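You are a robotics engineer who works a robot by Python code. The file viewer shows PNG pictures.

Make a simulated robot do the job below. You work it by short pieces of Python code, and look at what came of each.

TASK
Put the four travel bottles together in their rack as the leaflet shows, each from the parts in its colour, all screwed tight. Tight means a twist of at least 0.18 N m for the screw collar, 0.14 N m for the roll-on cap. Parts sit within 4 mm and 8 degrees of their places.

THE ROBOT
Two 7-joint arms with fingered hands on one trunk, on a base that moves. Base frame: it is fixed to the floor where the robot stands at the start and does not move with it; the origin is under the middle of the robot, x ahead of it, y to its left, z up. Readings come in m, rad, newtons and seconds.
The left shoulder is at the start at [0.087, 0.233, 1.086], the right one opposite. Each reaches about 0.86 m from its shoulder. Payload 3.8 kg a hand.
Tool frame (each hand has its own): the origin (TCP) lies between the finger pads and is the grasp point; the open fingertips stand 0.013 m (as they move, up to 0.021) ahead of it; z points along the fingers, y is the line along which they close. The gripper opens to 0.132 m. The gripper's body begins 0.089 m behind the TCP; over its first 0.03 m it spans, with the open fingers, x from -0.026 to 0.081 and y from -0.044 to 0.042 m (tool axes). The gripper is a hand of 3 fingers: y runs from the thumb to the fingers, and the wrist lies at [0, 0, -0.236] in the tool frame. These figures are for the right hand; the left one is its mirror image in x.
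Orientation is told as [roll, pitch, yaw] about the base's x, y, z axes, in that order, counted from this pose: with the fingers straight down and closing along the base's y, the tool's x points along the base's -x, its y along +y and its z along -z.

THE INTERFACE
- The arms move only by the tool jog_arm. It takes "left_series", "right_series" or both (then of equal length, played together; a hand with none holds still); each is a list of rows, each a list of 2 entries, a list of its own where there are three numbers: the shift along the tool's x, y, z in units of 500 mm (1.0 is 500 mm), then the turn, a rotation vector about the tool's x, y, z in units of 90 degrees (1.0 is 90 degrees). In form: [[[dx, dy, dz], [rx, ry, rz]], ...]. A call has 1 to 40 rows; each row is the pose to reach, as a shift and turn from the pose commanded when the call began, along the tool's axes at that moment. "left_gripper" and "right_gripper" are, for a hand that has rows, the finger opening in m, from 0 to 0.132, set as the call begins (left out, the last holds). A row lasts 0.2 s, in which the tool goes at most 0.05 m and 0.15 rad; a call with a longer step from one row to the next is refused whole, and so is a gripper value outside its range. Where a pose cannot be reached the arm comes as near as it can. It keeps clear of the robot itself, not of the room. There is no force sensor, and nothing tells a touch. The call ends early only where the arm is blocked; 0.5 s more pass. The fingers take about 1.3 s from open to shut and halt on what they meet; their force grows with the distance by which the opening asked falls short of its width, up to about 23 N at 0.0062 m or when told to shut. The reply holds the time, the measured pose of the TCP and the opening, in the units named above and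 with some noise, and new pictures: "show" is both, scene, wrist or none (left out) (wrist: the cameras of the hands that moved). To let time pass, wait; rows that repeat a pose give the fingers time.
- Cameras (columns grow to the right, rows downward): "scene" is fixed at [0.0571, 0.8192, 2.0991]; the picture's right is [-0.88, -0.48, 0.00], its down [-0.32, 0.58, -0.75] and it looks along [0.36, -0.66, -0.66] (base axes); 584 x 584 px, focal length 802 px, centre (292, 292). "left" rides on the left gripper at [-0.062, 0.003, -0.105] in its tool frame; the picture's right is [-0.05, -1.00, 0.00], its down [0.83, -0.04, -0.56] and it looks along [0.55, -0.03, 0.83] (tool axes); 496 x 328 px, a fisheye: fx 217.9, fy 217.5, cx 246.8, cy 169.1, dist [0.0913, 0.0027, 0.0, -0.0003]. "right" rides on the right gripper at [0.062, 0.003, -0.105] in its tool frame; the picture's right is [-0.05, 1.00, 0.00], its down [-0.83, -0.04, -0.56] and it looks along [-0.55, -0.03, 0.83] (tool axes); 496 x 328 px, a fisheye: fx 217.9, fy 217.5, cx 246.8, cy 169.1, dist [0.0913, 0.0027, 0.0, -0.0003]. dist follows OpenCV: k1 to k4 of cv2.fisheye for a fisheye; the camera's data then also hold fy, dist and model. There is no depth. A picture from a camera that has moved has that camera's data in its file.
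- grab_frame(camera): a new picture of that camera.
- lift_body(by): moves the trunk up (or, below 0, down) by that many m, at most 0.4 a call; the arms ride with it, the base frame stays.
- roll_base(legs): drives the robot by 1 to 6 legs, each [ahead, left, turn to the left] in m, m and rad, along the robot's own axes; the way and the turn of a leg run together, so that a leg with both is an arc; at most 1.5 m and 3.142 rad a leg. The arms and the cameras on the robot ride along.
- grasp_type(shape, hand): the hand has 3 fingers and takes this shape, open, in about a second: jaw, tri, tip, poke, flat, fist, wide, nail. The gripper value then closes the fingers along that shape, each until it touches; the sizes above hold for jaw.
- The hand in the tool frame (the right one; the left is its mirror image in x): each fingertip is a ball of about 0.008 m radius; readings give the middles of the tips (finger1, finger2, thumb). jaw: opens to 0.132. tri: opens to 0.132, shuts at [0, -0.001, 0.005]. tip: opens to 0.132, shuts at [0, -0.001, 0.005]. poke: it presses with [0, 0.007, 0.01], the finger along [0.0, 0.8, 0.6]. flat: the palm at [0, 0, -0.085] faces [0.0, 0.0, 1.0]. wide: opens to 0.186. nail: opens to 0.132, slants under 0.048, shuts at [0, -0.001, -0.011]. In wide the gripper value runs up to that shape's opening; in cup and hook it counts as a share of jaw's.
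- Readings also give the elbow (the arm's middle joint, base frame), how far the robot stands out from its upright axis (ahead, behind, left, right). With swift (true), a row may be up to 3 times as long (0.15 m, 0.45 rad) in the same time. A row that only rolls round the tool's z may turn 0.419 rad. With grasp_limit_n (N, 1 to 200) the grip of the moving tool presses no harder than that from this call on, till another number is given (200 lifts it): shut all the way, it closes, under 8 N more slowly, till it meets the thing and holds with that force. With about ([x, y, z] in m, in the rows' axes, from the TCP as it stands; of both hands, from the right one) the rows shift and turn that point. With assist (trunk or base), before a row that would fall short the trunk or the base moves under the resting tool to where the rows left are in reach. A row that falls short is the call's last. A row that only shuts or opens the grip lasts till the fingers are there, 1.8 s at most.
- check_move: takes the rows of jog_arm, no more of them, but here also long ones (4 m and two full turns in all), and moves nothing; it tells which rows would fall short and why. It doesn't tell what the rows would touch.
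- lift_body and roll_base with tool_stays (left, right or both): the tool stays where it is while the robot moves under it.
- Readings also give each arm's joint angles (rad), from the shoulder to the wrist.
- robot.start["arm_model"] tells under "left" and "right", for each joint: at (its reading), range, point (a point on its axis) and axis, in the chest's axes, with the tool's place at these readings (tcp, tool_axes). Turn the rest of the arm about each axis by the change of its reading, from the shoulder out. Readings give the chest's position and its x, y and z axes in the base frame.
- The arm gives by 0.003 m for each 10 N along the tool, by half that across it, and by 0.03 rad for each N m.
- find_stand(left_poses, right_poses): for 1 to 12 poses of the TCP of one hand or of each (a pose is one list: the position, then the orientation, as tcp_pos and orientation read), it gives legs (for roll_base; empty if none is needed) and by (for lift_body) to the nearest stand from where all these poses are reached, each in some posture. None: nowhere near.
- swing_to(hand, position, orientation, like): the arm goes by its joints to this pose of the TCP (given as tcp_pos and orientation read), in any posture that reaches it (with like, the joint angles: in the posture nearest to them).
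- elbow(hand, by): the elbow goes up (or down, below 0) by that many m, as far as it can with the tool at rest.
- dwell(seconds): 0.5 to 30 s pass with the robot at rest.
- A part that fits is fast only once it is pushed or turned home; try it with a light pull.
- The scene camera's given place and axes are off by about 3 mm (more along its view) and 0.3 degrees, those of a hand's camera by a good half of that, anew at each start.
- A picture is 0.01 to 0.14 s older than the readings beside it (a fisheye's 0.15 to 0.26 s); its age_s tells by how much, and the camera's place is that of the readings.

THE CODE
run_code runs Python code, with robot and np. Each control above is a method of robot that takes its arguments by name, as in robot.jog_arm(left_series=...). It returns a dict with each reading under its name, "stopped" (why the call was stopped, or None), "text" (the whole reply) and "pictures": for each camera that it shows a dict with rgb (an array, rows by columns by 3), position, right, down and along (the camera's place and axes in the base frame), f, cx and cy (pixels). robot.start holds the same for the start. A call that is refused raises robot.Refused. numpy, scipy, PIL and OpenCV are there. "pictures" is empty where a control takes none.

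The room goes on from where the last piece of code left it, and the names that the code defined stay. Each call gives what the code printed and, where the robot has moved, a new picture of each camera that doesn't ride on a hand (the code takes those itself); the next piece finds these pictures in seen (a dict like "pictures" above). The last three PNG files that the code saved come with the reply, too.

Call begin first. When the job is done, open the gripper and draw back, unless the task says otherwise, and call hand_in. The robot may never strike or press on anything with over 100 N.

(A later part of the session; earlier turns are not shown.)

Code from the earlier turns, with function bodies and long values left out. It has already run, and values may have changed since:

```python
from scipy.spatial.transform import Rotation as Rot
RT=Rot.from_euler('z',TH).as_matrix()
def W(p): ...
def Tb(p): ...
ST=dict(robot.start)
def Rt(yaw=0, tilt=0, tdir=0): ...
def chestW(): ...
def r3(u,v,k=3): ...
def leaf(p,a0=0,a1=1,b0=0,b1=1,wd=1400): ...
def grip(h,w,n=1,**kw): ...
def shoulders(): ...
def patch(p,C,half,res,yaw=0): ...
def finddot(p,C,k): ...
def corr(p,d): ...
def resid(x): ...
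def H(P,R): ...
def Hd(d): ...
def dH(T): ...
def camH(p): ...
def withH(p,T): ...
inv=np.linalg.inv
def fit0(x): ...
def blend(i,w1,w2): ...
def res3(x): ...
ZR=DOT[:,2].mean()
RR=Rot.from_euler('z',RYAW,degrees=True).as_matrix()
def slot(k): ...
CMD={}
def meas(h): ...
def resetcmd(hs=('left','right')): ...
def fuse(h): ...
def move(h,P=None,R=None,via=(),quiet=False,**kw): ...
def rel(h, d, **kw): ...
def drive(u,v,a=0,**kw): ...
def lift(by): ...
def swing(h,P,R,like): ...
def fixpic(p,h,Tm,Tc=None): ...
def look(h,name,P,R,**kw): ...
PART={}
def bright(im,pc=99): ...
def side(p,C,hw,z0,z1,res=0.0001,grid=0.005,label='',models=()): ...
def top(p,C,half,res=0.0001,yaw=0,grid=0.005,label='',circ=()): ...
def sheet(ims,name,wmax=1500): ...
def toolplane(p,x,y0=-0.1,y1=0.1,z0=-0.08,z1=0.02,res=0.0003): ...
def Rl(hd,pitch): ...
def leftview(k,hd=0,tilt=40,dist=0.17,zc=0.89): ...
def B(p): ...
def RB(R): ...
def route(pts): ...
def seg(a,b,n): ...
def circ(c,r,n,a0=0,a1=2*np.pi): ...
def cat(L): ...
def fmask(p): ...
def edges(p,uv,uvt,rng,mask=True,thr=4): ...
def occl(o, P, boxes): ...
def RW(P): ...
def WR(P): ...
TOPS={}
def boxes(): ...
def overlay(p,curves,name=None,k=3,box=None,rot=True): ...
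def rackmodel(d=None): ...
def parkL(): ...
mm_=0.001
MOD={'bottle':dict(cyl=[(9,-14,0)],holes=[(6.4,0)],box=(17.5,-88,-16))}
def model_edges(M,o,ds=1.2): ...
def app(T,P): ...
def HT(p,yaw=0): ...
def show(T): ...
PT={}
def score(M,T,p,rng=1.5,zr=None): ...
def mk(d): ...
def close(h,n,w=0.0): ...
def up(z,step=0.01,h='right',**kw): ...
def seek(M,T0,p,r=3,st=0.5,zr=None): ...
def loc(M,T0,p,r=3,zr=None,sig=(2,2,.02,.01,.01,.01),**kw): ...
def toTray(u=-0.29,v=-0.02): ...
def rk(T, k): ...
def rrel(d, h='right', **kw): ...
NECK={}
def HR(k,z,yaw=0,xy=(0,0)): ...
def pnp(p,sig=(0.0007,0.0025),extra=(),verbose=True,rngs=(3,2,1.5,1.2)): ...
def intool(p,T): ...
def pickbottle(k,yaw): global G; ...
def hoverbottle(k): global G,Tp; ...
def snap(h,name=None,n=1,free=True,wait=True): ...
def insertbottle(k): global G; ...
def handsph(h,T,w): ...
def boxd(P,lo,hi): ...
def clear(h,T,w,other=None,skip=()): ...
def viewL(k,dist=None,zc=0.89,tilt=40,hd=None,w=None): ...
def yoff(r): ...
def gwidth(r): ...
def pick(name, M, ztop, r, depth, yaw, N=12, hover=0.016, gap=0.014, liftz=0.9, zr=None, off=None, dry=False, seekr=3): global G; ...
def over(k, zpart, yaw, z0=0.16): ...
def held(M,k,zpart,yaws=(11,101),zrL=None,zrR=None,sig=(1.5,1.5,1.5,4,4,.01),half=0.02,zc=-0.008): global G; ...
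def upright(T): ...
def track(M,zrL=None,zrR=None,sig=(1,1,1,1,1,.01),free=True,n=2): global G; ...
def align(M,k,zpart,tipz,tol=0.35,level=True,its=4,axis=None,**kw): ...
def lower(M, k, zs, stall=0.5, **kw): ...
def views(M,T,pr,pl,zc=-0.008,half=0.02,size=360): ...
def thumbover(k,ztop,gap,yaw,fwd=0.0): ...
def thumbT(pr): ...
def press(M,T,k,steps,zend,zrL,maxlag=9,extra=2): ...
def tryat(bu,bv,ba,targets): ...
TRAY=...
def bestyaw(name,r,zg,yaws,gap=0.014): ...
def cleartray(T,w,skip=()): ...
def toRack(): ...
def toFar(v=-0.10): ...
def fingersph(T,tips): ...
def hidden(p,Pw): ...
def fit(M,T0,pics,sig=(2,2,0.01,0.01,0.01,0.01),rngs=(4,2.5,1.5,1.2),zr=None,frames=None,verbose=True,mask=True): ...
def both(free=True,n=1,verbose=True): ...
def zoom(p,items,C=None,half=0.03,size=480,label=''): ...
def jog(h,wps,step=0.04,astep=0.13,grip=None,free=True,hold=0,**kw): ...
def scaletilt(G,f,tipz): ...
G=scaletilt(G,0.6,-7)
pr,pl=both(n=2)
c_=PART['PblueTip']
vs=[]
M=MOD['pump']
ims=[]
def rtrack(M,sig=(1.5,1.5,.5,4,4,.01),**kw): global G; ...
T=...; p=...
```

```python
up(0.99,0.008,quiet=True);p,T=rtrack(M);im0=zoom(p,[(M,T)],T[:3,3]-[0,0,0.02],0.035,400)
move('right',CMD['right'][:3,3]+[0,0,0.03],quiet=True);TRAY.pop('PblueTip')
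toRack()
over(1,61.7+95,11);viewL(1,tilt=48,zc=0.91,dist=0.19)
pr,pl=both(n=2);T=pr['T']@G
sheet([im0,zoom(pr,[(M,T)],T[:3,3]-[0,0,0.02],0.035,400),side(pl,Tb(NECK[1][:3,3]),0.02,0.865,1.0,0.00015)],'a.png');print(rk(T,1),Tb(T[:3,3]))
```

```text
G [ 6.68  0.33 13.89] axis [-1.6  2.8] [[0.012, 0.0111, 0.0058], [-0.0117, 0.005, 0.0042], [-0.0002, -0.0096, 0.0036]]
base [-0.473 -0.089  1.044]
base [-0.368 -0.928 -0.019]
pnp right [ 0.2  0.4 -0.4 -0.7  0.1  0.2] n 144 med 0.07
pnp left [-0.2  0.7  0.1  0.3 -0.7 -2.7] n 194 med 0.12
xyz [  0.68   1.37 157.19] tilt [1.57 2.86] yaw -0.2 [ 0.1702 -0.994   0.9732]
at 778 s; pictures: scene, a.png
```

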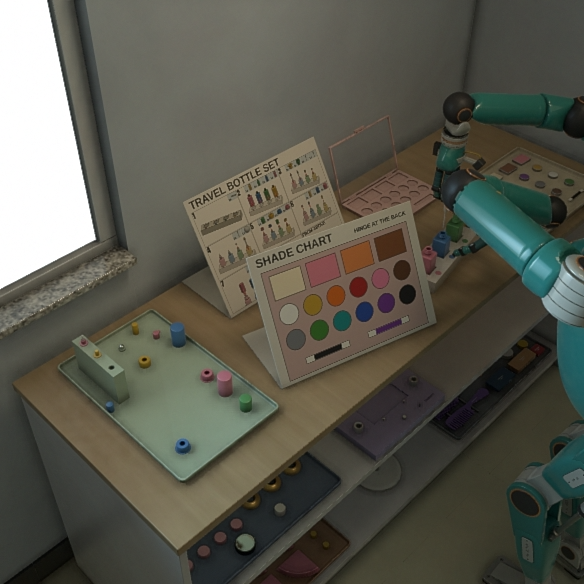

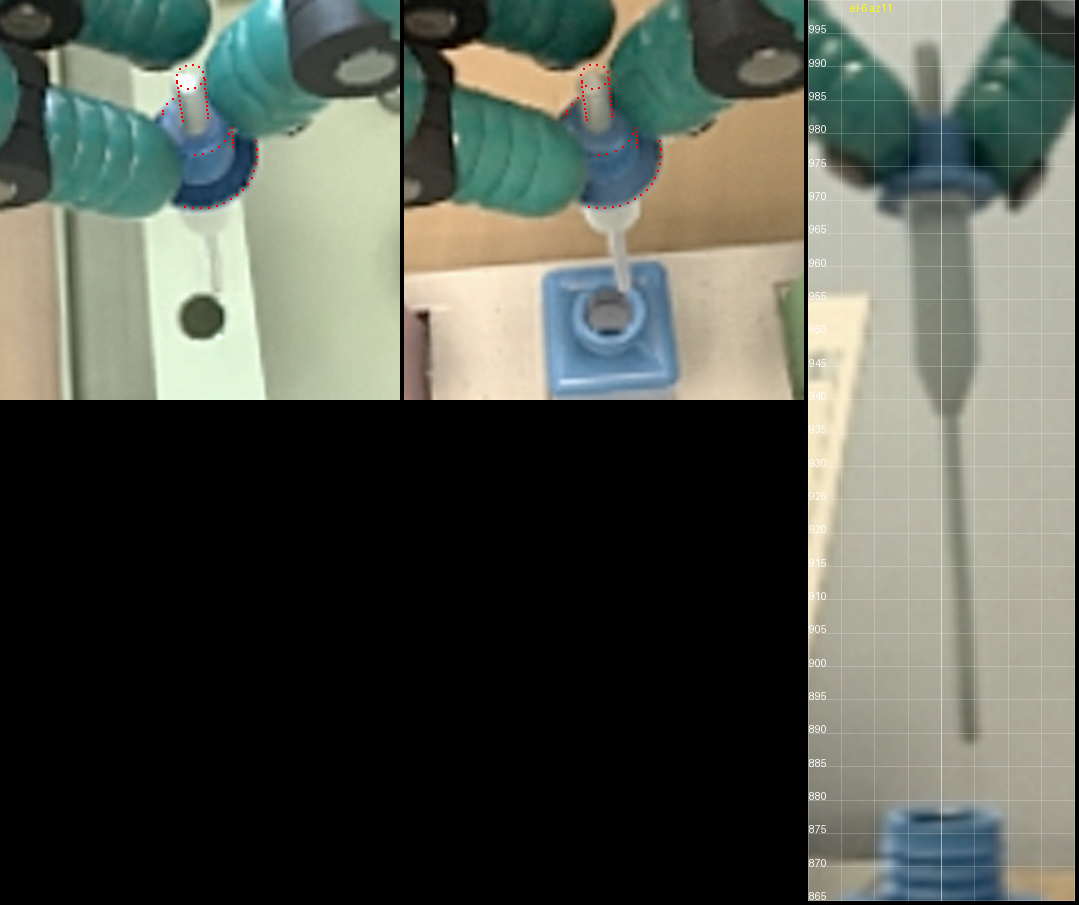

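```python
MOD['pump']=M=dict(cyl=[(1.7,9.5,22,'ts'),(5.15,0,9.5,'ts'),(8.8,-1.5,0,'fb'),(4.5,-26,-1.5,'s'),(1.25,-83,-35,'sb')])
G=G@Hd([0,0,-0.0014,0,0,0])
ps=[];Fs=[]
for y in(11,70):
    over(1,61.7+93,y);pr,pl=both(n=2,verbose=False);ps+=[pr,pl];Fs+=[pr['T']]*2
def seektilt(M,G,ps,Fs,r=5,st=0.5):
    best=(1e9,G)
    for a in np.arange(-r,r+.01,st):
        for b in np.arange(-r,r+.01,st):
            g=G@Hd(np.r_[0,0,0,np.radians([a,b]),0]);s_=sum(score(M,F@g,p,zr=(-90,-5)) for p,F in zip(ps,Fs))
            if s_<best[0]:best=(s_,g)
    return best[1]
G=seektilt(M,G,ps,Fs,3,0.4)
G=fit(M,G,ps,sig=(1,1,1,2,2,.01),frames=Fs,rngs=(2,1.5,1.2,1));T=Fs[-1]@G;print(G[:3,3]*1000,np.degrees(G[:2,2]),rk(T,1))
sheet([zoom(p,[(M,F@G)],app(F@G,np.array([0,0,-0.035])),0.06 if p['hand']=='left' else 0.04,560).crop((120,0,440,560)) for p,F in zip(ps,Fs)],'a.png')
```

```text
fit d [ 0.91 -0.16 -0.17  0.22  0.74  0.  ] n [134, 191, 128, 160] med 0.22
[ 5.8101  0.0954 15.4257] [0.613  3.5898] xyz [  0.46   1.35 154.38] tilt [-3.47  1.24] yaw 59.1
at 781 s; pictures: scene, a.png
```

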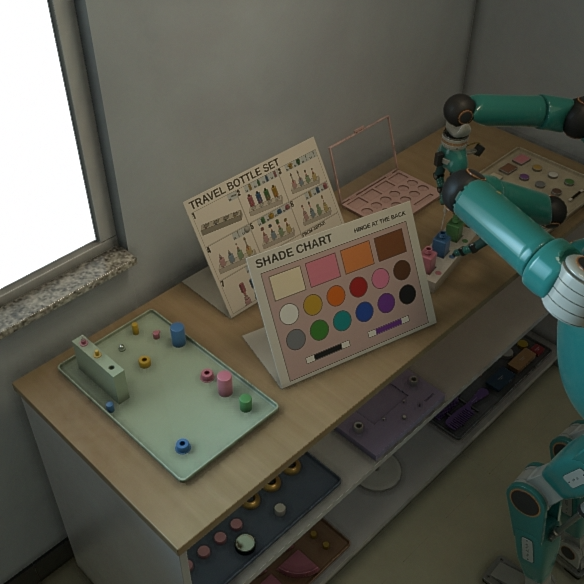

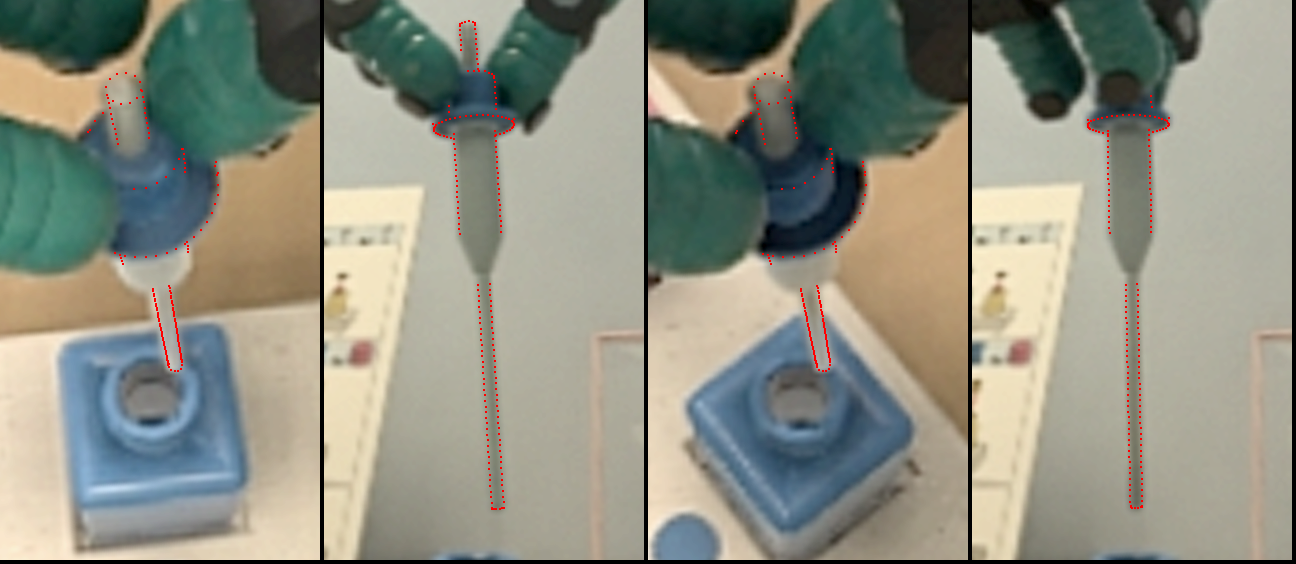

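```python
ZCUT=[-1.0]
_hidden=hidden
def hidden(p,Pw): return _hidden(p,Pw)|(Pw[:,2]<ZCUT[0])
def align(M,k,zpart,tipz,tol=0.4,level=True,its=4,axis=None,free=True,**kw):
    ax=(NECK[k] if axis is None else axis)[:3,3]
    for it in range(its):
        T,pr,pl=track(M,free=free,**kw);tip=app(T,np.array([0,0,tipz*mm_]));e=((tip-ax)@RT@RR)[:2]*1000
        tl=np.degrees(np.arccos(min(1,T[2,2])));z=(T[2,3]-ZR)*1000
        print('align tip err',e.round(2),'tilt',tl.round(2),'z',z.round(2),'lag',round((pr['T'][2,3]-CMD['right'][2,3])*1000,1))
        if np.hypot(*e)<tol and (tl<0.8 or not level) and abs(z-zpart)<1.2:break
        if it==its-1:break
        Tt=upright(T) if level and tl>0.5 else T.copy()
        g=1.0 if (np.hypot(*e)>1.5 or abs(z-zpart)>3 or tl>1.5) else 0.55
        Tt[:3,3]=np.r_[tip[:2]+(ax[:2]-tip[:2])*g-(Tt[:2,2]*tipz*mm_),ZR+zpart*mm_ if abs(z-zpart)>0.8 else T[2,3]]
        C=Tt@inv(T)@CMD['right'];move('right',C[:3,3],C[:3,:3],step=0.005,quiet=True,free=free)
    return T,pr,pl
def feed(M,k,L,zs,tips,zend):
    T,pr,pl=align(M,k,zend-1.5+L+4,-L,tol=0.8,sig=(.7,.7,.7,.7,.7,.01))
    ZCUT[0]=ZR+(zend+0.5)*mm_
    for z,tp in zip(zs,tips):
        T,pr,pl=align(M,k,z,tp,tol=0.6,its=3,sig=(.7,.7,.7,.7,.7,.01))
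    return T,pr,pl
T,pr,pl=feed(M,1,83,[125,100,75],[-60,-34,-10],63.2);ims=views(M,T,pr,pl,-0.005,0.025)
viewL(1)
T,pr,pl=align(M,1,67,-3,tol=0.5,its=3,sig=(.7,.7,.7,.5,.5,.01))
ZCUT[0]=ZR+0.0622
T,pr,pl=lower(M,1,[2.5,1.2,1.2],sig=(.5,.5,.7,.3,.3,.01));ims+=views(M,T,pr,pl,0.002,0.02)
sheet(ims,'a.png')
```

```text
align tip err [ 4.91 -0.59] tilt 3.46 z 154.38 lag -0.0
align tip err [ 0.37 -0.11] tilt 0.17 z 149.02 lag 0.2
align tip err [ 0.31 -0.29] tilt 0.13 z 148.96 lag 0.1
align tip err [0.69 0.84] tilt 0.33 z 125.58 lag 0.1
align tip err [ 0.14 -0.78] tilt 0.63 z 125.48 lag -0.0
align tip err [-0.1 -0.6] tilt 0.78 z 125.47 lag 0.0
align tip err [ 0.4 -0.3] tilt 0.87 z 100.14 lag 0.1
align tip err [0.82 0.03] tilt 0.17 z 100.14 lag -0.0
align tip err [ 0.85 -0.02] tilt 0.22 z 100.11 lag -0.1
align tip err [-0.31 -0.04] tilt 0.36 z 74.16 lag -0.4
align tip err [-0.17 -0.04] tilt 0.52 z 74.32 lag -0.2
align tip err [-0.52 -0.17] tilt 0.06 z 68.13 lag 0.3
align tip err [0.45 0.52] tilt 0.18 z 66.14 lag -0.1
-2.5 xyz [ 0.45  0.81 63.64] tilt [-0.16 -0.08] yaw 59.1 G [ 5.8  0.3 14.9] lag -0.1 -0.3
-1.2 xyz [ 0.18  0.93 63.51] tilt [-0.29 -0.01] yaw 59.1 G [ 5.8  0.5 14.5] lag 0.5 0.3
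stalled
at 799 s; pictures: scene, a.png
```

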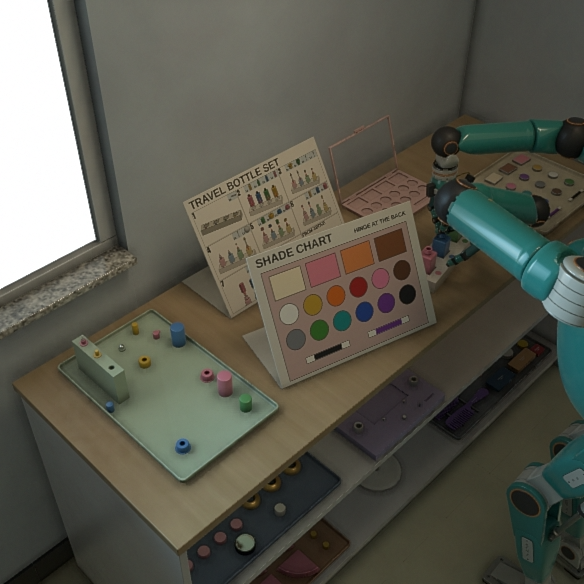

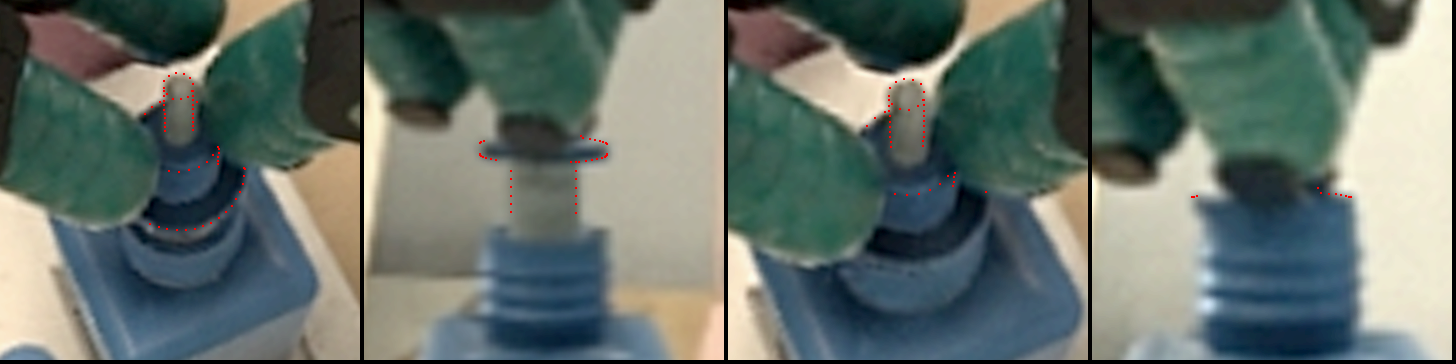

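```python
rrel([0,-0.6,0.3],free=False,quiet=True)
def release(z,w=0.03):
    grip('right',w,3);up(ZR+z,0.008,quiet=True,free=False)
def inspect(M,k,z,zr=None,zcut=None,half=0.02,zc=0.0,sig=(1.5,1.5,1.5,2,2,.01),zh=None):
    if zh:move('right',RW([0,(1.5-k)*0.078,zh]),Rt(101),quiet=True)
    ZCUT[0]=-1 if zcut is None else ZR+zcut*mm_
    pr,pl=both(n=2,verbose=False)
    T0=NECK[k].copy();T0[2,3]=ZR+z*mm_
    T=fit(M,T0,[pr,pl],sig=sig,zr=zr,rngs=(2.5,1.5,1.2,1));print('inspect',rk(T,k))
    ims=views(M,T,pr,pl,zc,half);ZCUT[0]=-1;return T,ims
release(0.12)
PUMP={}
PUMP[1],ims=inspect(M,1,63.3,zcut=61.5,zc=0.006,zh=0.125);TOPS[1]=0.086
up(0.99,0.03,quiet=True)
toFar()
ims+=pick('PpinkTip',M if False else dict(cyl=M['cyl'][:3]),0.873,5.25,-9.0,0,N=5,hover=0.03,gap=0.017,liftz=None,off=[6,-0.3,0],seekr=2)
sheet(ims,'a.png')
```

```text
fit d [ 0.21 -0.2   0.56  0.86  1.45 -0.  ] n [81, 74] med 0.25
inspect xyz [ 0.35  0.   63.86] tilt [ 1.45 -0.86] yaw 0.0
base [-0.289 -0.102  1.039]
fit d [-0.26 -0.18  0.    0.    0.   -0.  ] n [85] med 0.26
[ 476.84 -136.5   873.  ] tilt(u,v) [ 0. -0.] yaw -0.0
before [ 5.88 -0.17 18.37]
at grasp [ 5.92 -0.28 13.22]
open 0.0033 [[0.0123, 0.0107, 0.0059], [-0.0123, 0.0042, 0.0042], [-0.0001, -0.0098, 0.0035]]
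held [ 5.88  1.86 13.22] 0.0033
at 839 s; pictures: scene, a.png
```

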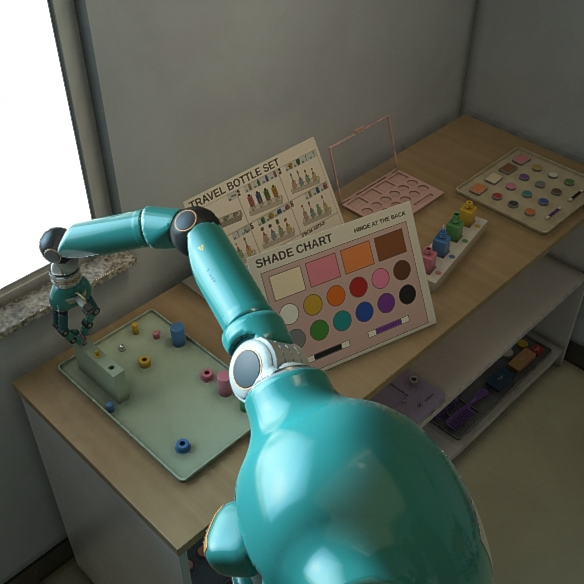

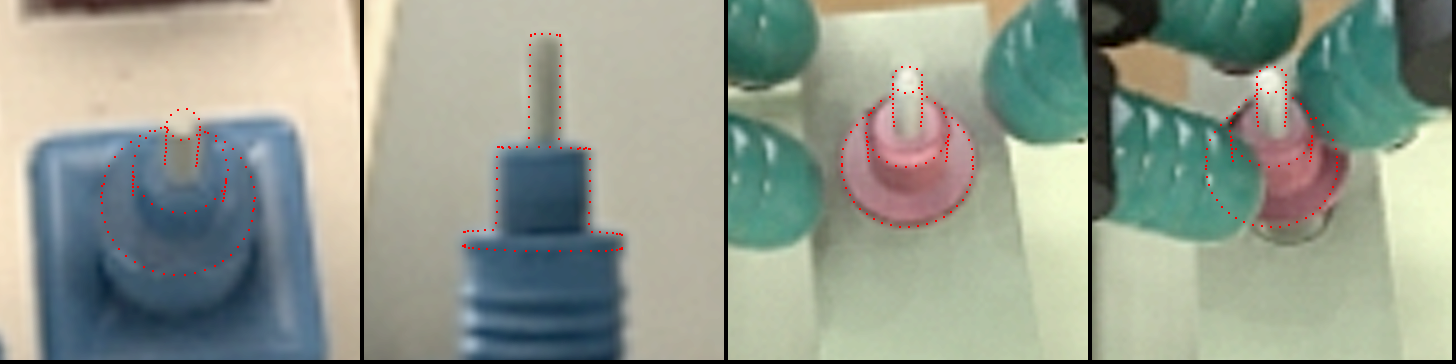

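```python
M=MOD['pump'];G=G@Hd([0,-0.001,-0.0008,np.radians(-3),0,0])
rel('right',[0,0,0.03],step=0.004,quiet=True);p,T=rtrack(dict(cyl=M['cyl'][:3]))
up(0.99,0.008,quiet=True);p,T=rtrack(dict(cyl=M['cyl'][:3]));up(1.02,quiet=True);TRAY.pop('PpinkTip')
toRack()
for y in(11,40,55,101,115):print(y,[clear('right',H(RW([0,.117,z])-Rt(y)@G[:3,3],Rt(y)),0.01,skip=[0])['chart'] for z in(0.2,0.156,0.12,0.09,0.063)])
over(0,61.7+95,115);viewL(0,tilt=48,zc=0.91,dist=0.195)
def heldlong(M,k,z,yaws):
    global G
    ps=[];Fs=[]
    for y in yaws:
        over(k,z,y);pr,pl=both(n=2,verbose=False);ps+=[pr,pl];Fs+=[pr['T']]*2
    G=seektilt(M,G,ps,Fs,4,0.4)
    G=fit(M,G,ps,sig=(1,1,1,2,2,.01),frames=Fs,rngs=(2,1.5,1.2,1));T=Fs[-1]@G;print(G[:3,3]*1000,np.degrees(G[:2,2]),rk(T,k))
    return [zoom(p,[(M,F@G)],app(F@G,np.array([0,0,-0.035])),0.06 if p['hand']=='left' else 0.04,560).crop((120,0,440,560)) for p,F in zip(ps,Fs)]
sheet(heldlong(M,0,61.7+93,(115,55)),'a.png')
```

```text
G [ 4.89  0.15 13.88] axis [0.2 1.1] [[0.0123, 0.0101, 0.0061], [-0.0123, 0.0042, 0.0042], [-0.0001, -0.0098, 0.0035]]
G [ 4.74  0.08 13.88] axis [-1.9  0.9] [[0.0123, 0.0101, 0.0061], [-0.0123, 0.0042, 0.0042], [-0.0001, -0.0098, 0.0035]]
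base [-0.472 -0.103  1.04 ]
base [-0.365 -0.917 -0.009]
11 [28, 19, 25, 27, 27]
40 [39, 30, 27, 30, 32]
55 [45, 39, 35, 35, 36]
101 [53, 52, 38, 36, 36]
115 [45, 42, 34, 32, 32]
fit d [ 0.71 -0.24 -1.2   0.24  0.64  0.  ] n [132, 162, 122, 161] med 0.25
[ 4.0086 -0.249  15.0461] [0.6451 3.8533] xyz [  0.84  -0.27 153.16] tilt [-3.06  2.33] yaw 44.0
at 876 s; pictures: scene, a.png
```

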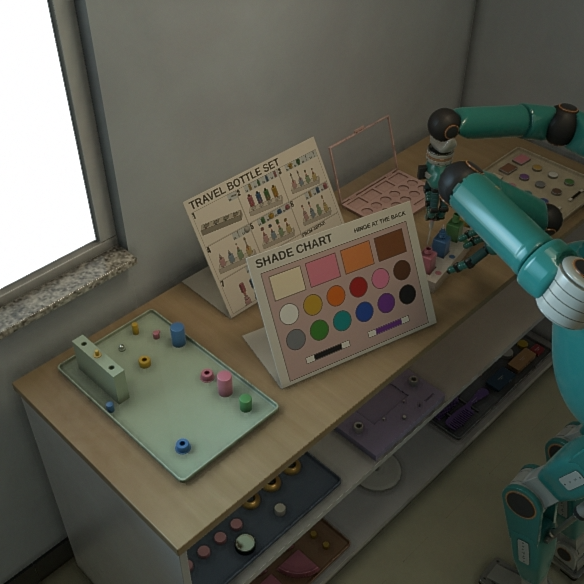

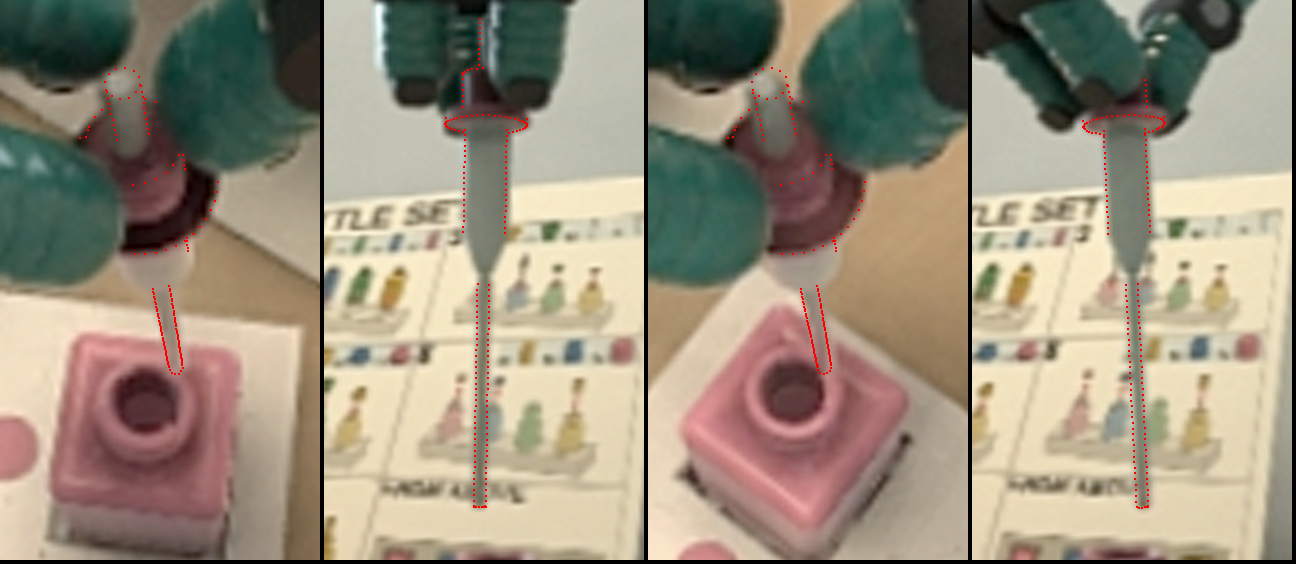

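```python
NECK[0]=HR(0,61.7,0,(0.46,-0.1))
over(0,61.7+93,75)
T,pr,pl=feed(M,0,83,[125,100,75],[-60,-34,-10],63.2)
viewL(0)
T,pr,pl=align(M,0,66,-3,tol=0.45,its=4,sig=(.7,.7,.7,.5,.5,.01))
ZCUT[0]=ZR+0.0622
T,pr,pl=lower(M,0,[1.5,1.2,1.2],sig=(.5,.5,.7,.3,.3,.01));ims=views(M,T,pr,pl,0.002,0.02)
release(0.12)
PUMP[0],im=inspect(M,0,63.3,zcut=61.5,zc=0.006,zh=0.125);TOPS[0]=0.086
sheet(ims+im,'a.png')
```

```text
align tip err [ 5.99 -1.89] tilt 3.88 z 155.25 lag 0.3
align tip err [0.65 0.01] tilt 0.3 z 148.84 lag 0.1
align tip err [ 0.58 -0.07] tilt 0.29 z 148.9 lag 0.1
align tip err [0.38 0.61] tilt 0.73 z 124.88 lag 0.0
align tip err [-0.02 -0.08] tilt 0.29 z 125.12 lag 0.1
align tip err [0.18 0.06] tilt 0.34 z 125.06 lag 0.0
align tip err [-0.14 -0.32] tilt 0.45 z 99.62 lag -0.1
align tip err [ 0.06 -0.19] tilt 0.43 z 99.73 lag 0.0
align tip err [-0.43  0.59] tilt 0.39 z 75.26 lag 0.0
align tip err [ 0.07 -0.38] tilt 0.47 z 75.22 lag -0.1
align tip err [ 0.28 -0.05] tilt 0.55 z 74.88 lag -0.0
align tip err [ 0.25 -0.33] tilt 0.16 z 65.59 lag -0.1
-1.5 xyz [ 0.68 -0.24 64.26] tilt [-0.17 -0.03] yaw 63.9 G [ 3.6 -0.3 14.7] lag -0.2 -0.8
-1.2 xyz [ 0.67 -0.42 63.48] tilt [-0.19 -0.07] yaw 63.9 G [ 3.8 -0.5 14.6] lag 0.1 -0.0
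-1.2 xyz [ 0.75 -0.37 63.42] tilt [-0.16 -0.12] yaw 63.9 G [ 3.7 -0.5 14.3] lag 0.9 1.3
stalled
fit d [-0.06 -0.53  0.22  0.16  0.37  0.  ] n [73, 85] med 0.29
inspect xyz [ 0.4  -0.63 63.52] tilt [ 0.37 -0.16] yaw 0.0
at 899 s; pictures: scene, a.png
```

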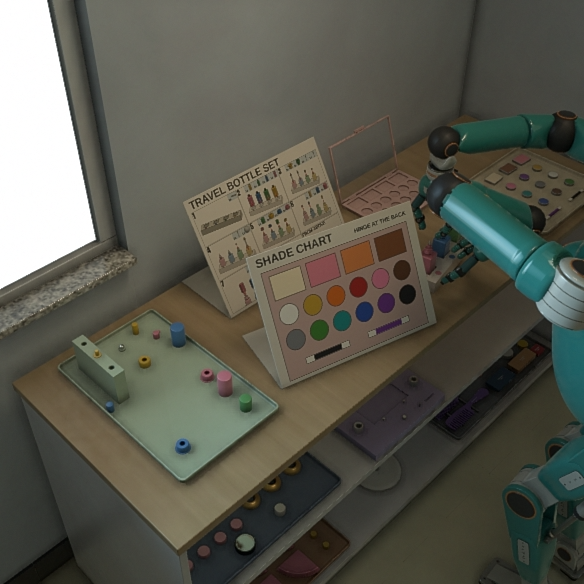

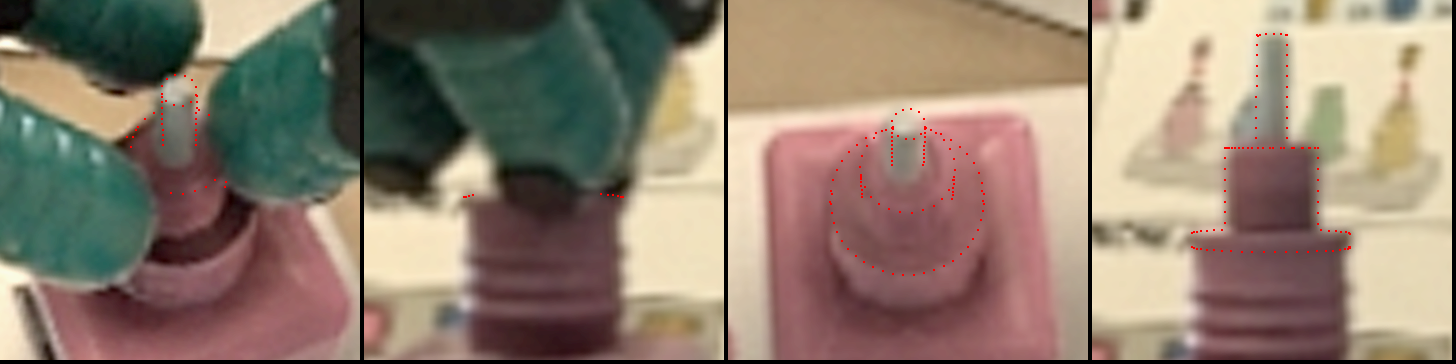

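```python
up(0.99,0.03,quiet=True)
toFar()
MOD['pip']=M=dict(cyl=[(4,0,12.7,'ts'),(8.6,-1.5,0,'fb')])
PT['PyelTip']=HT([0.4277,-0.1369,0.873])
ims=pick('PyelTip',M,0.873,4,-9.5,0,N=5,hover=0.025,gap=0.021,liftz=None,off=[6,-0.3,0],seekr=2)
rel('right',[0,0,0.02],step=0.004,quiet=True);p,T=rtrack(M);ims.append(zoom(p,[(M,T)],T[:3,3]-[0,0,0.01],0.025,360))
sheet(ims,'a.png')
```

```text
base [-0.29  -0.098  1.057]
fit d [ 0.05  0.23  0.    0.   -0.   -0.  ] n [69] med 0.29
[ 426.75 -136.17  873.  ] tilt(u,v) [-0. -0.] yaw -0.0
before [ 6.97 -0.4  17.41]
at grasp [ 5.49 -0.71 13.88]
open 0.0009 [[0.0125, 0.0077, 0.0057], [-0.0127, 0.0056, 0.0037], [0.0001, -0.01, 0.0039]]
held [ 5.26  0.14 13.88] 0.0005
G [ 4.58  0.2  13.94] axis [2.7 2. ] [[0.0125, 0.0077, 0.0057], [-0.0127, 0.0056, 0.0037], [0.0001, -0.01, 0.0039]]
at 933 s; pictures: scene, a.png
```

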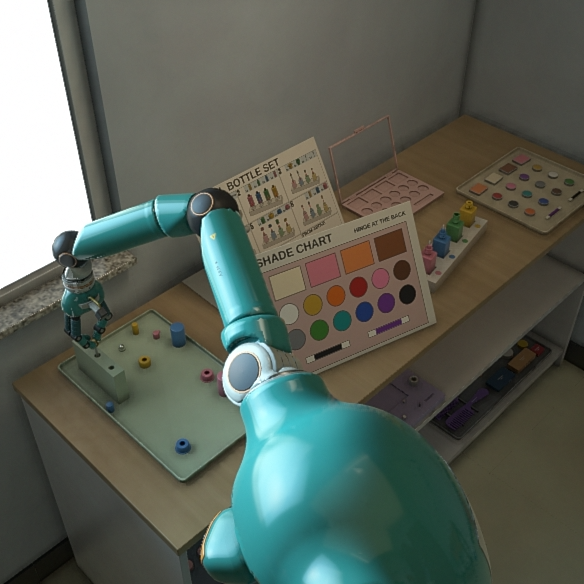

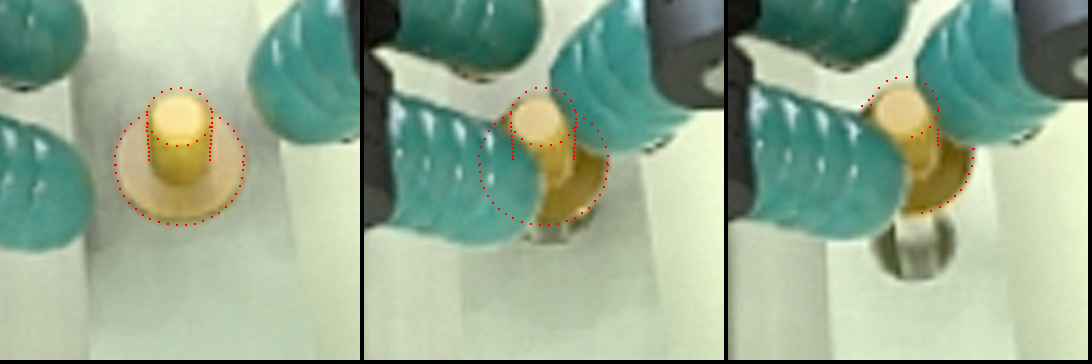

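```python
up(0.99,0.008,quiet=True);p,T=rtrack(M);up(1.02,quiet=True);TRAY.pop('PyelTip')
toRack()
over(3,63.2+95,11);viewL(3,tilt=48,zc=0.91,dist=0.19)
pr,pl=both(n=2);T=pr['T']@G
sheet([zoom(pr,[(M,T)],T[:3,3]-[0,0,0.02],0.035,400),side(pl,Tb(NECK[3][:3,3]),0.02,0.865,1.0,0.00015)],'a.png');print(rk(T,3),Tb(T[:3,3]))
```

```text
G [ 4.69  0.35 13.96] axis [3.1 7.6] [[0.0125, 0.0077, 0.0057], [-0.0127, 0.0056, 0.0037], [0.0001, -0.01, 0.0039]]
base [-0.472 -0.095  1.05 ]
base [-0.36  -0.917  0.006]
pnp right [ 0.1 -0.  -0.2  0.2  0.9  0.6] n 133 med 0.09
pnp left [ 0.4  0.2  0.2  0.3  0.3 -2.1] n 173 med 0.12
xyz [  0.1    0.88 158.35] tilt [-3.08  7.41] yaw -0.1 [ 0.1997 -1.1477  0.9743]
at 963 s; pictures: scene, a.png
```

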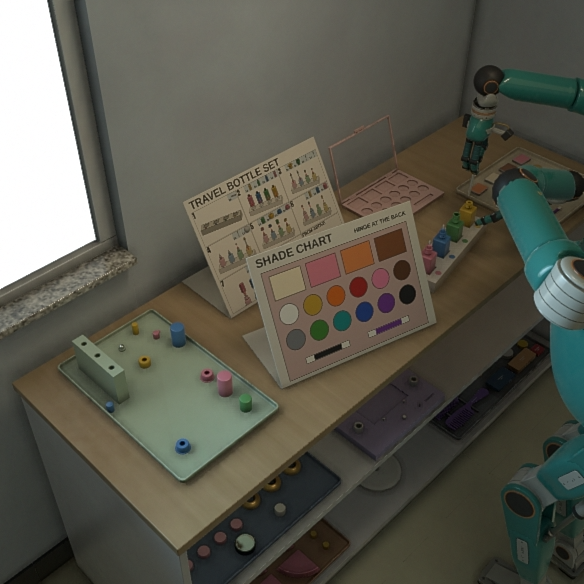

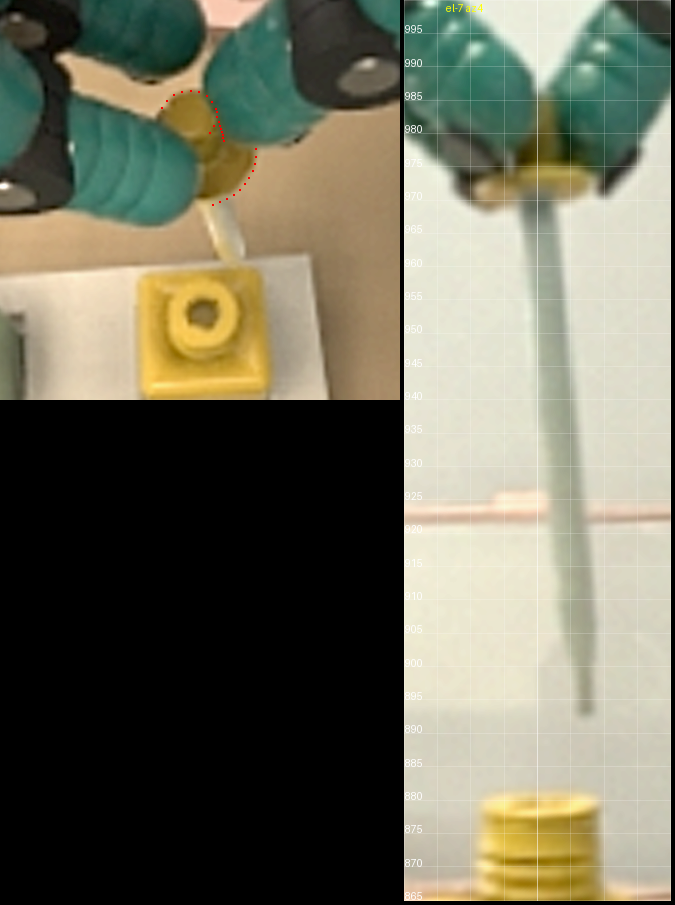

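```python
MOD['pip']=M=dict(cyl=[(4,0,12.7,'ts'),(8.6,-1.5,0,'fb'),(2.55,-66,-1.5,'s'),(1.3,-80.5,-76,'sb')])
G=H(G[:3,3]+[0,0,0.001],np.diag([-1.,1,-1]))@Hd([0,0,0,np.radians(-5),np.radians(-2),0])
print(np.degrees(G[:2,2]))
sheet(heldlong(M,3,63.2+92,(11,75)),'a.png')
```

```text
[1.9971 4.9926]
fit d [ 1.1  -0.48 -0.39  1.14  1.59 -0.  ] n [74, 146, 71, 156] med 0.26
[ 3.5559 -0.1734 15.1703] [4.4014 6.6362] xyz [  0.77   0.1  154.4 ] tilt [-7.84 -0.84] yaw 64.3
at 967 s; pictures: scene, a.png
```

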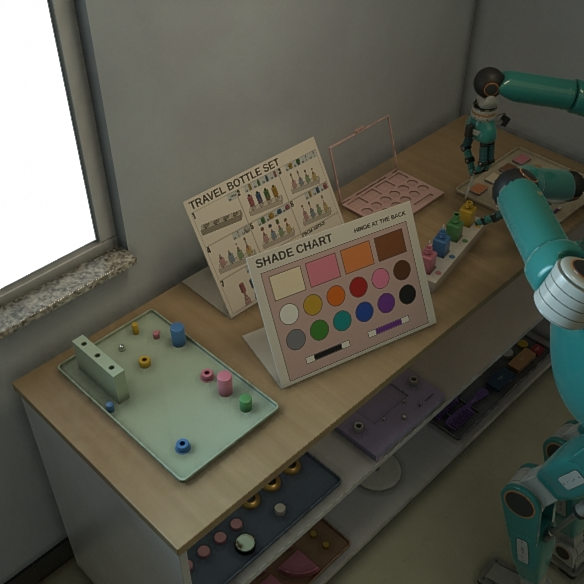

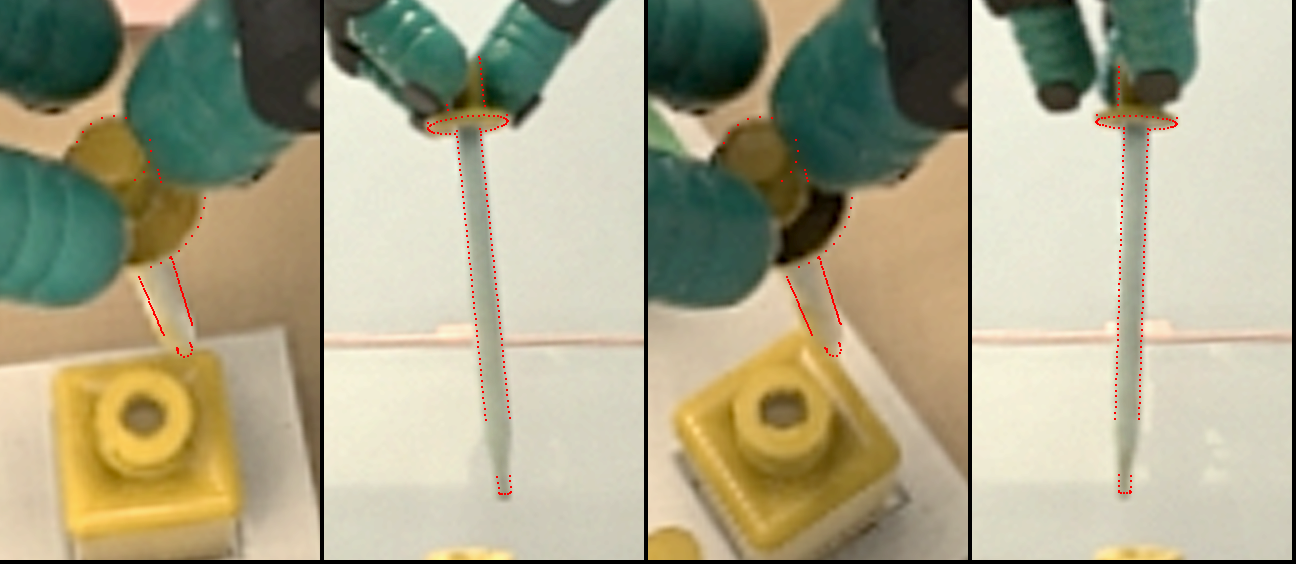

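```python
T,pr,pl=align(M,3,63.2+81+3,-81,tol=0.5,its=5,sig=(.7,.7,.7,.7,.7,.01));ims=views(M,T,pr,pl,-0.075,0.02)
ZCUT[0]=ZR+0.0655
for z in[137,125,110,92,76]:
    T,pr,pl=align(M,3,z,63.2-z,tol=0.55,its=3,sig=(.7,.7,.7,.7,.7,.01))
    assert abs(G[2,3]-0.0151)<0.002,G
viewL(3)
T,pr,pl=align(M,3,67.5,-3,tol=0.45,its=3,sig=(.7,.7,.7,.5,.5,.01))
ZCUT[0]=ZR+0.0637
T,pr,pl=lower(M,3,[1.7,1.2,1.2],sig=(.5,.5,.7,.3,.3,.01));ims+=views(M,T,pr,pl,0.002,0.02)
sheet(ims,'a.png')
```

```text
align tip err [11.27  0.91] tilt 7.6 z 154.16 lag -0.1
align tip err [1.57 0.05] tilt 0.65 z 147.08 lag -0.0
align tip err [-0.43  0.44] tilt 0.59 z 147.32 lag 0.1
align tip err [-0.56  0.32] tilt 0.35 z 147.13 lag 0.0
align tip err [-0.68  0.42] tilt 0.46 z 147.18 lag 0.0
align tip err [-0.65  0.35] tilt 0.43 z 147.1 lag 0.0
align tip err [ 0.77 -0.54] tilt 0.37 z 137.78 lag 0.2
align tip err [0.24 0.02] tilt 0.29 z 137.86 lag 0.2
align tip err [0.23 0.03] tilt 0.32 z 137.85 lag 0.2
align tip err [ 0.14 -0.  ] tilt 0.38 z 124.46 lag -0.0
align tip err [ 0.07 -0.07] tilt 0.41 z 124.48 lag -0.1
align tip err [-0.46 -0.43] tilt 0.72 z 110.32 lag -0.1
align tip err [-0.28 -0.6 ] tilt 0.65 z 111.76 lag 0.4
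align tip err [ 0.14 -0.39] tilt 0.69 z 111.8 lag 0.2
align tip err [0.43 0.35] tilt 0.47 z 92.12 lag 0.0
align tip err [0.31 0.32] tilt 0.68 z 92.16 lag 0.1
align tip err [0.38 0.38] tilt 0.99 z 92.19 lag 0.0
align tip err [-0.51 -0.19] tilt 0.38 z 74.95 lag 0.1
align tip err [-0.53  0.01] tilt 0.06 z 74.85 lag 0.1
align tip err [ 0.27 -0.08] tilt 0.16 z 66.74 lag -0.1
-1.7 xyz [ 0.45 -0.1  64.97] tilt [-0.04  0.15] yaw 64.1 G [ 2.9 -0.5 15.6] lag 0.0 -0.7
-1.2 xyz [ 0.71  0.03 63.24] tilt [0.06 0.17] yaw 64.1 G [ 2.9 -0.7 16. ] lag -0.1 -0.8
-1.2 xyz [ 0.35  0.19 63.44] tilt [-0.14  0.24] yaw 64.1 G [ 2.8 -0.4 15.6] lag 0.9 1.0
stalled
at 991 s; pictures: scene, a.png
```

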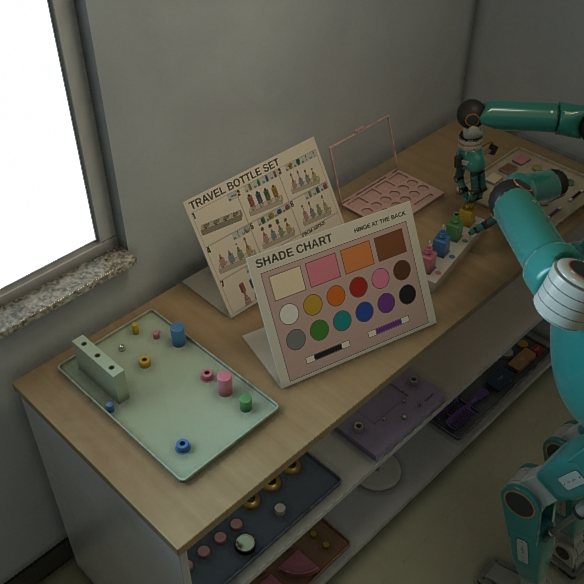

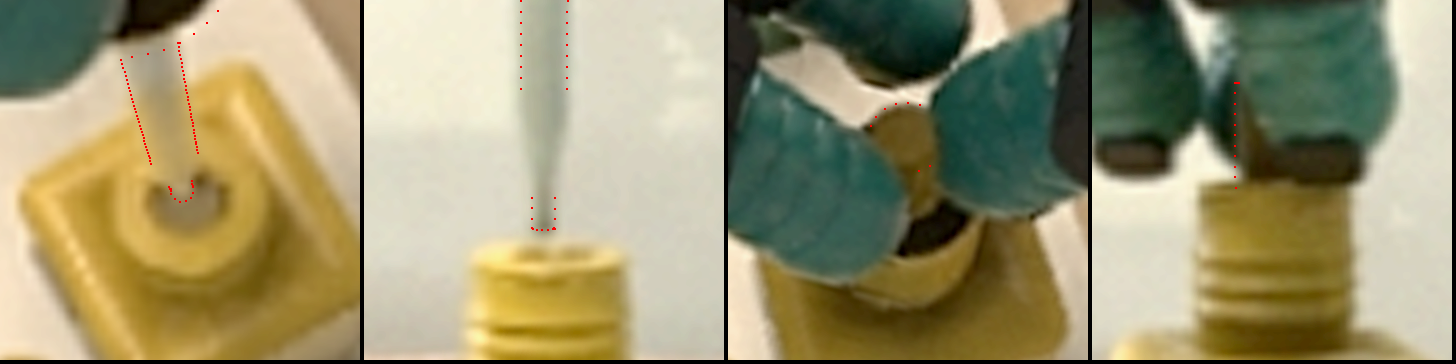

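```python
rrel([-0.3,0,0.4],free=False,quiet=True)
release(0.115)
PUMP[3],ims=inspect(M,3,64.5,zcut=63,zc=0.004,zh=0.12);TOPS[3]=0.078
up(0.99,0.03,quiet=True)
toFar()
vs=[];c_=[0.484,-0.2257]
move('right',W([0.40,-0.235,0.95]),Rt(0),grip=0.05,quiet=True)
for P,R in[([0.45,-0.232,0.86],Rt(0,38)),([0.455,-0.232,0.822],Rt(0,38)),([0.484,-0.23,0.835],Rt(0)),([0.484,-0.23,0.84],Rt(80)),([0.484,-0.23,0.84],Rt(-70))]:
    c=cleartray(H(W(P),R),0.05);assert min(c.values())>5,c
    move('right',W(P),R,step=0.02,quiet=True);vs.append(snap('right',n=3))
vs=vs[1:]
Tb_=HT([0.484,-0.2257,0.791]);ring=dict(cyl=[(7.8,-7.5,-5,'tb')])
sheet(ims+[side(vs[0],Tb(Tb_[:3,3]),0.014,0.772,0.808,0.0001)]+[zoom(p,[(MOD['ball'],Tb_),(ring,Tb_)],Tb_[:3,3],0.014,360) for p in vs],'a.png',1460)
```

```text
fit d [-0.01 -0.11  0.1  -1.19  2.57  0.  ] n [57, 57] med 0.23
inspect xyz [-0.16  0.09 64.6 ] tilt [2.57 1.18] yaw -0.0
base [-0.294 -0.103  1.05 ]
at 1035 s; pictures: scene, a.png
```

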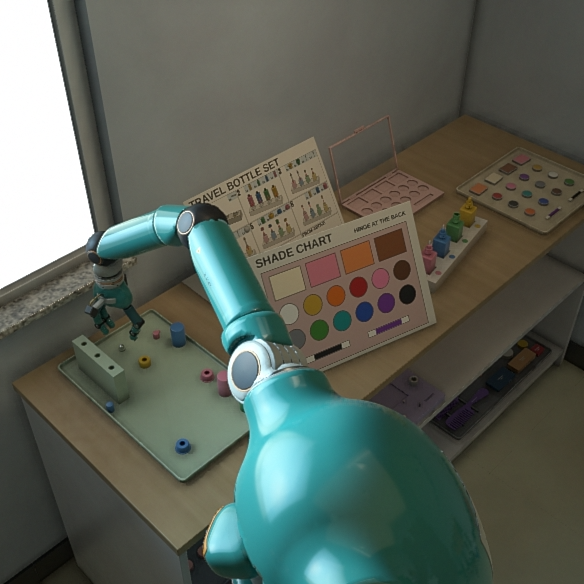

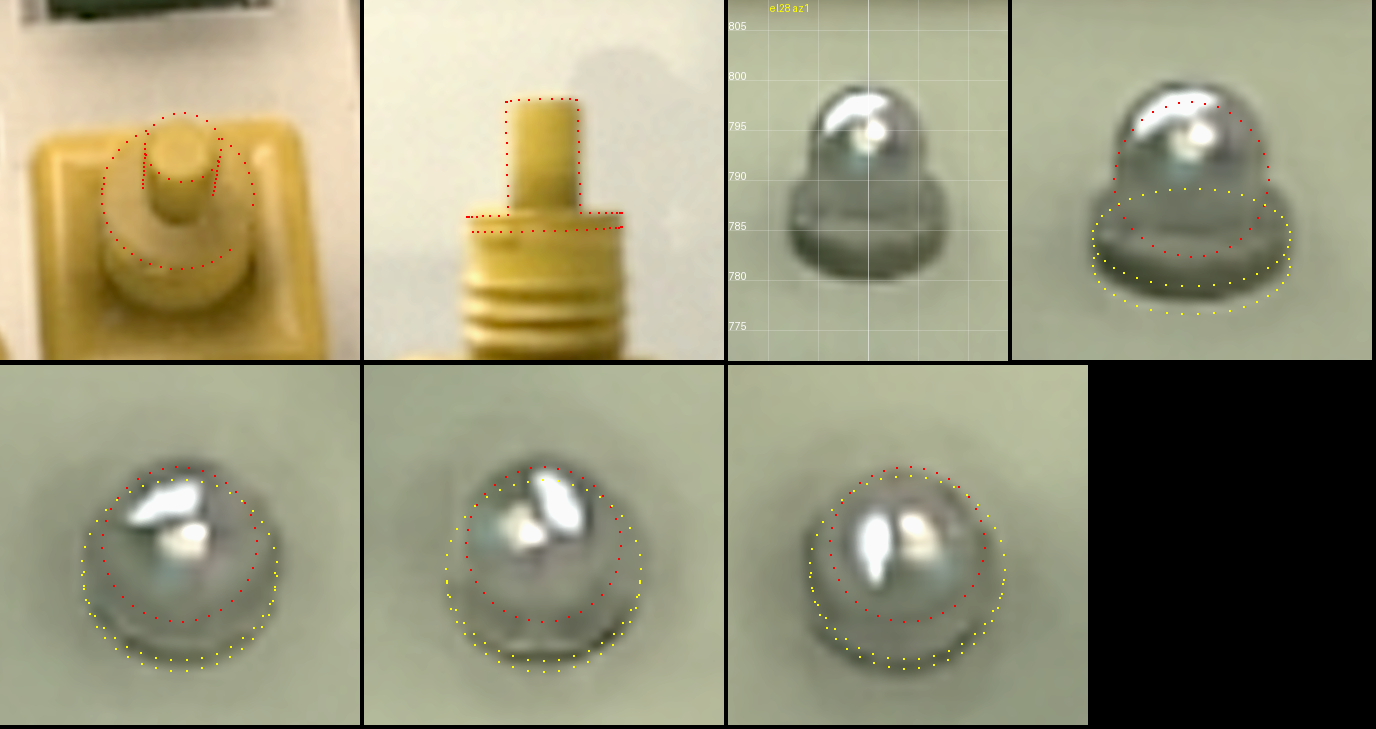

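```python
MOD['ballring']=dict(sph=(6,0),cyl=[(8,-8.5,-5,'b')])
Tb_=fit(MOD['ballring'],HT([0.484,-0.2257,0.7927]),vs,sig=(.7,.7,.7,.01,.01,.01),rngs=(1.5,1.2));print(show(Tb_));PT['ball']=Tb_
Rg=Rt(-5)@Rot.from_euler('x',-4,degrees=True).as_matrix();og=np.array([6,0.3,4.6])*mm_
def gp(dz): return Tb_[:3,3]+[0,0,(1.7+dz)*mm_]-Rg@og
print(cleartray(H(gp(0),Rg),0.022,['ball']))
move('right',gp(45),Rg,grip=0.022,quiet=True);move('right',gp(5),step=0.008,quiet=True)
for it,dz in enumerate([5,0,0]):
    p=snap('right',n=3);T=fit(MOD['ballring'],Tb_,[p],sig=(1,1,.01,.01,.01,.01),rngs=(2,1.5,1.2),verbose=False)
    e=T[:3,3]-app(p['T'],og);print('ball - pinch centre',(RT.T@e*1000).round(2),ST['right_fingertips'])
    if it==2:break
    move('right',CMD['right'][:3,3]+e*[.8,.8,1]+[0,0,0.0017] if it==0 else CMD['right'][:3,3]+(e+[0,0,0.0017])*0.5,step=0.003,quiet=True)
tips=app(p['T'],np.array(ST['right_fingertips']));print(Tb(tips))
sheet([zoom(p,[(MOD['ballring'],T)],T[:3,3],0.025,480)],'a.png')
```

```text
fit d [ 0.01  0.05  0.47 -0.   -0.   -0.  ] n [46, 49, 50, 39] med 0.27
[ 484.01 -225.65  793.17] tilt(u,v) [-0.  0.] yaw -0.0
{'bulb': 5, 'stand': 16, 'rim': 19}
ball - pinch centre [-0.11  0.31 -6.08] [[0.0121, 0.0196, 0.0046], [-0.0121, 0.0191, 0.0044], [0.0006, -0.0203, 0.0044]]
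ball - pinch centre [ 0.03  0.45 -2.03] [[0.0121, 0.0196, 0.0046], [-0.0121, 0.0191, 0.0044], [-0.0004, -0.0193, 0.0037]]
ball - pinch centre [-0.    0.51 -2.32] [[0.0121, 0.0196, 0.0046], [-0.0121, 0.0191, 0.0044], [-0.0004, -0.0193, 0.0037]]
[[ 0.4796 -0.2056  0.7968]
 [ 0.5036 -0.2082  0.7971]
 [ 0.4887 -0.2454  0.795 ]]
at 1042 s; pictures: scene, a.png
```

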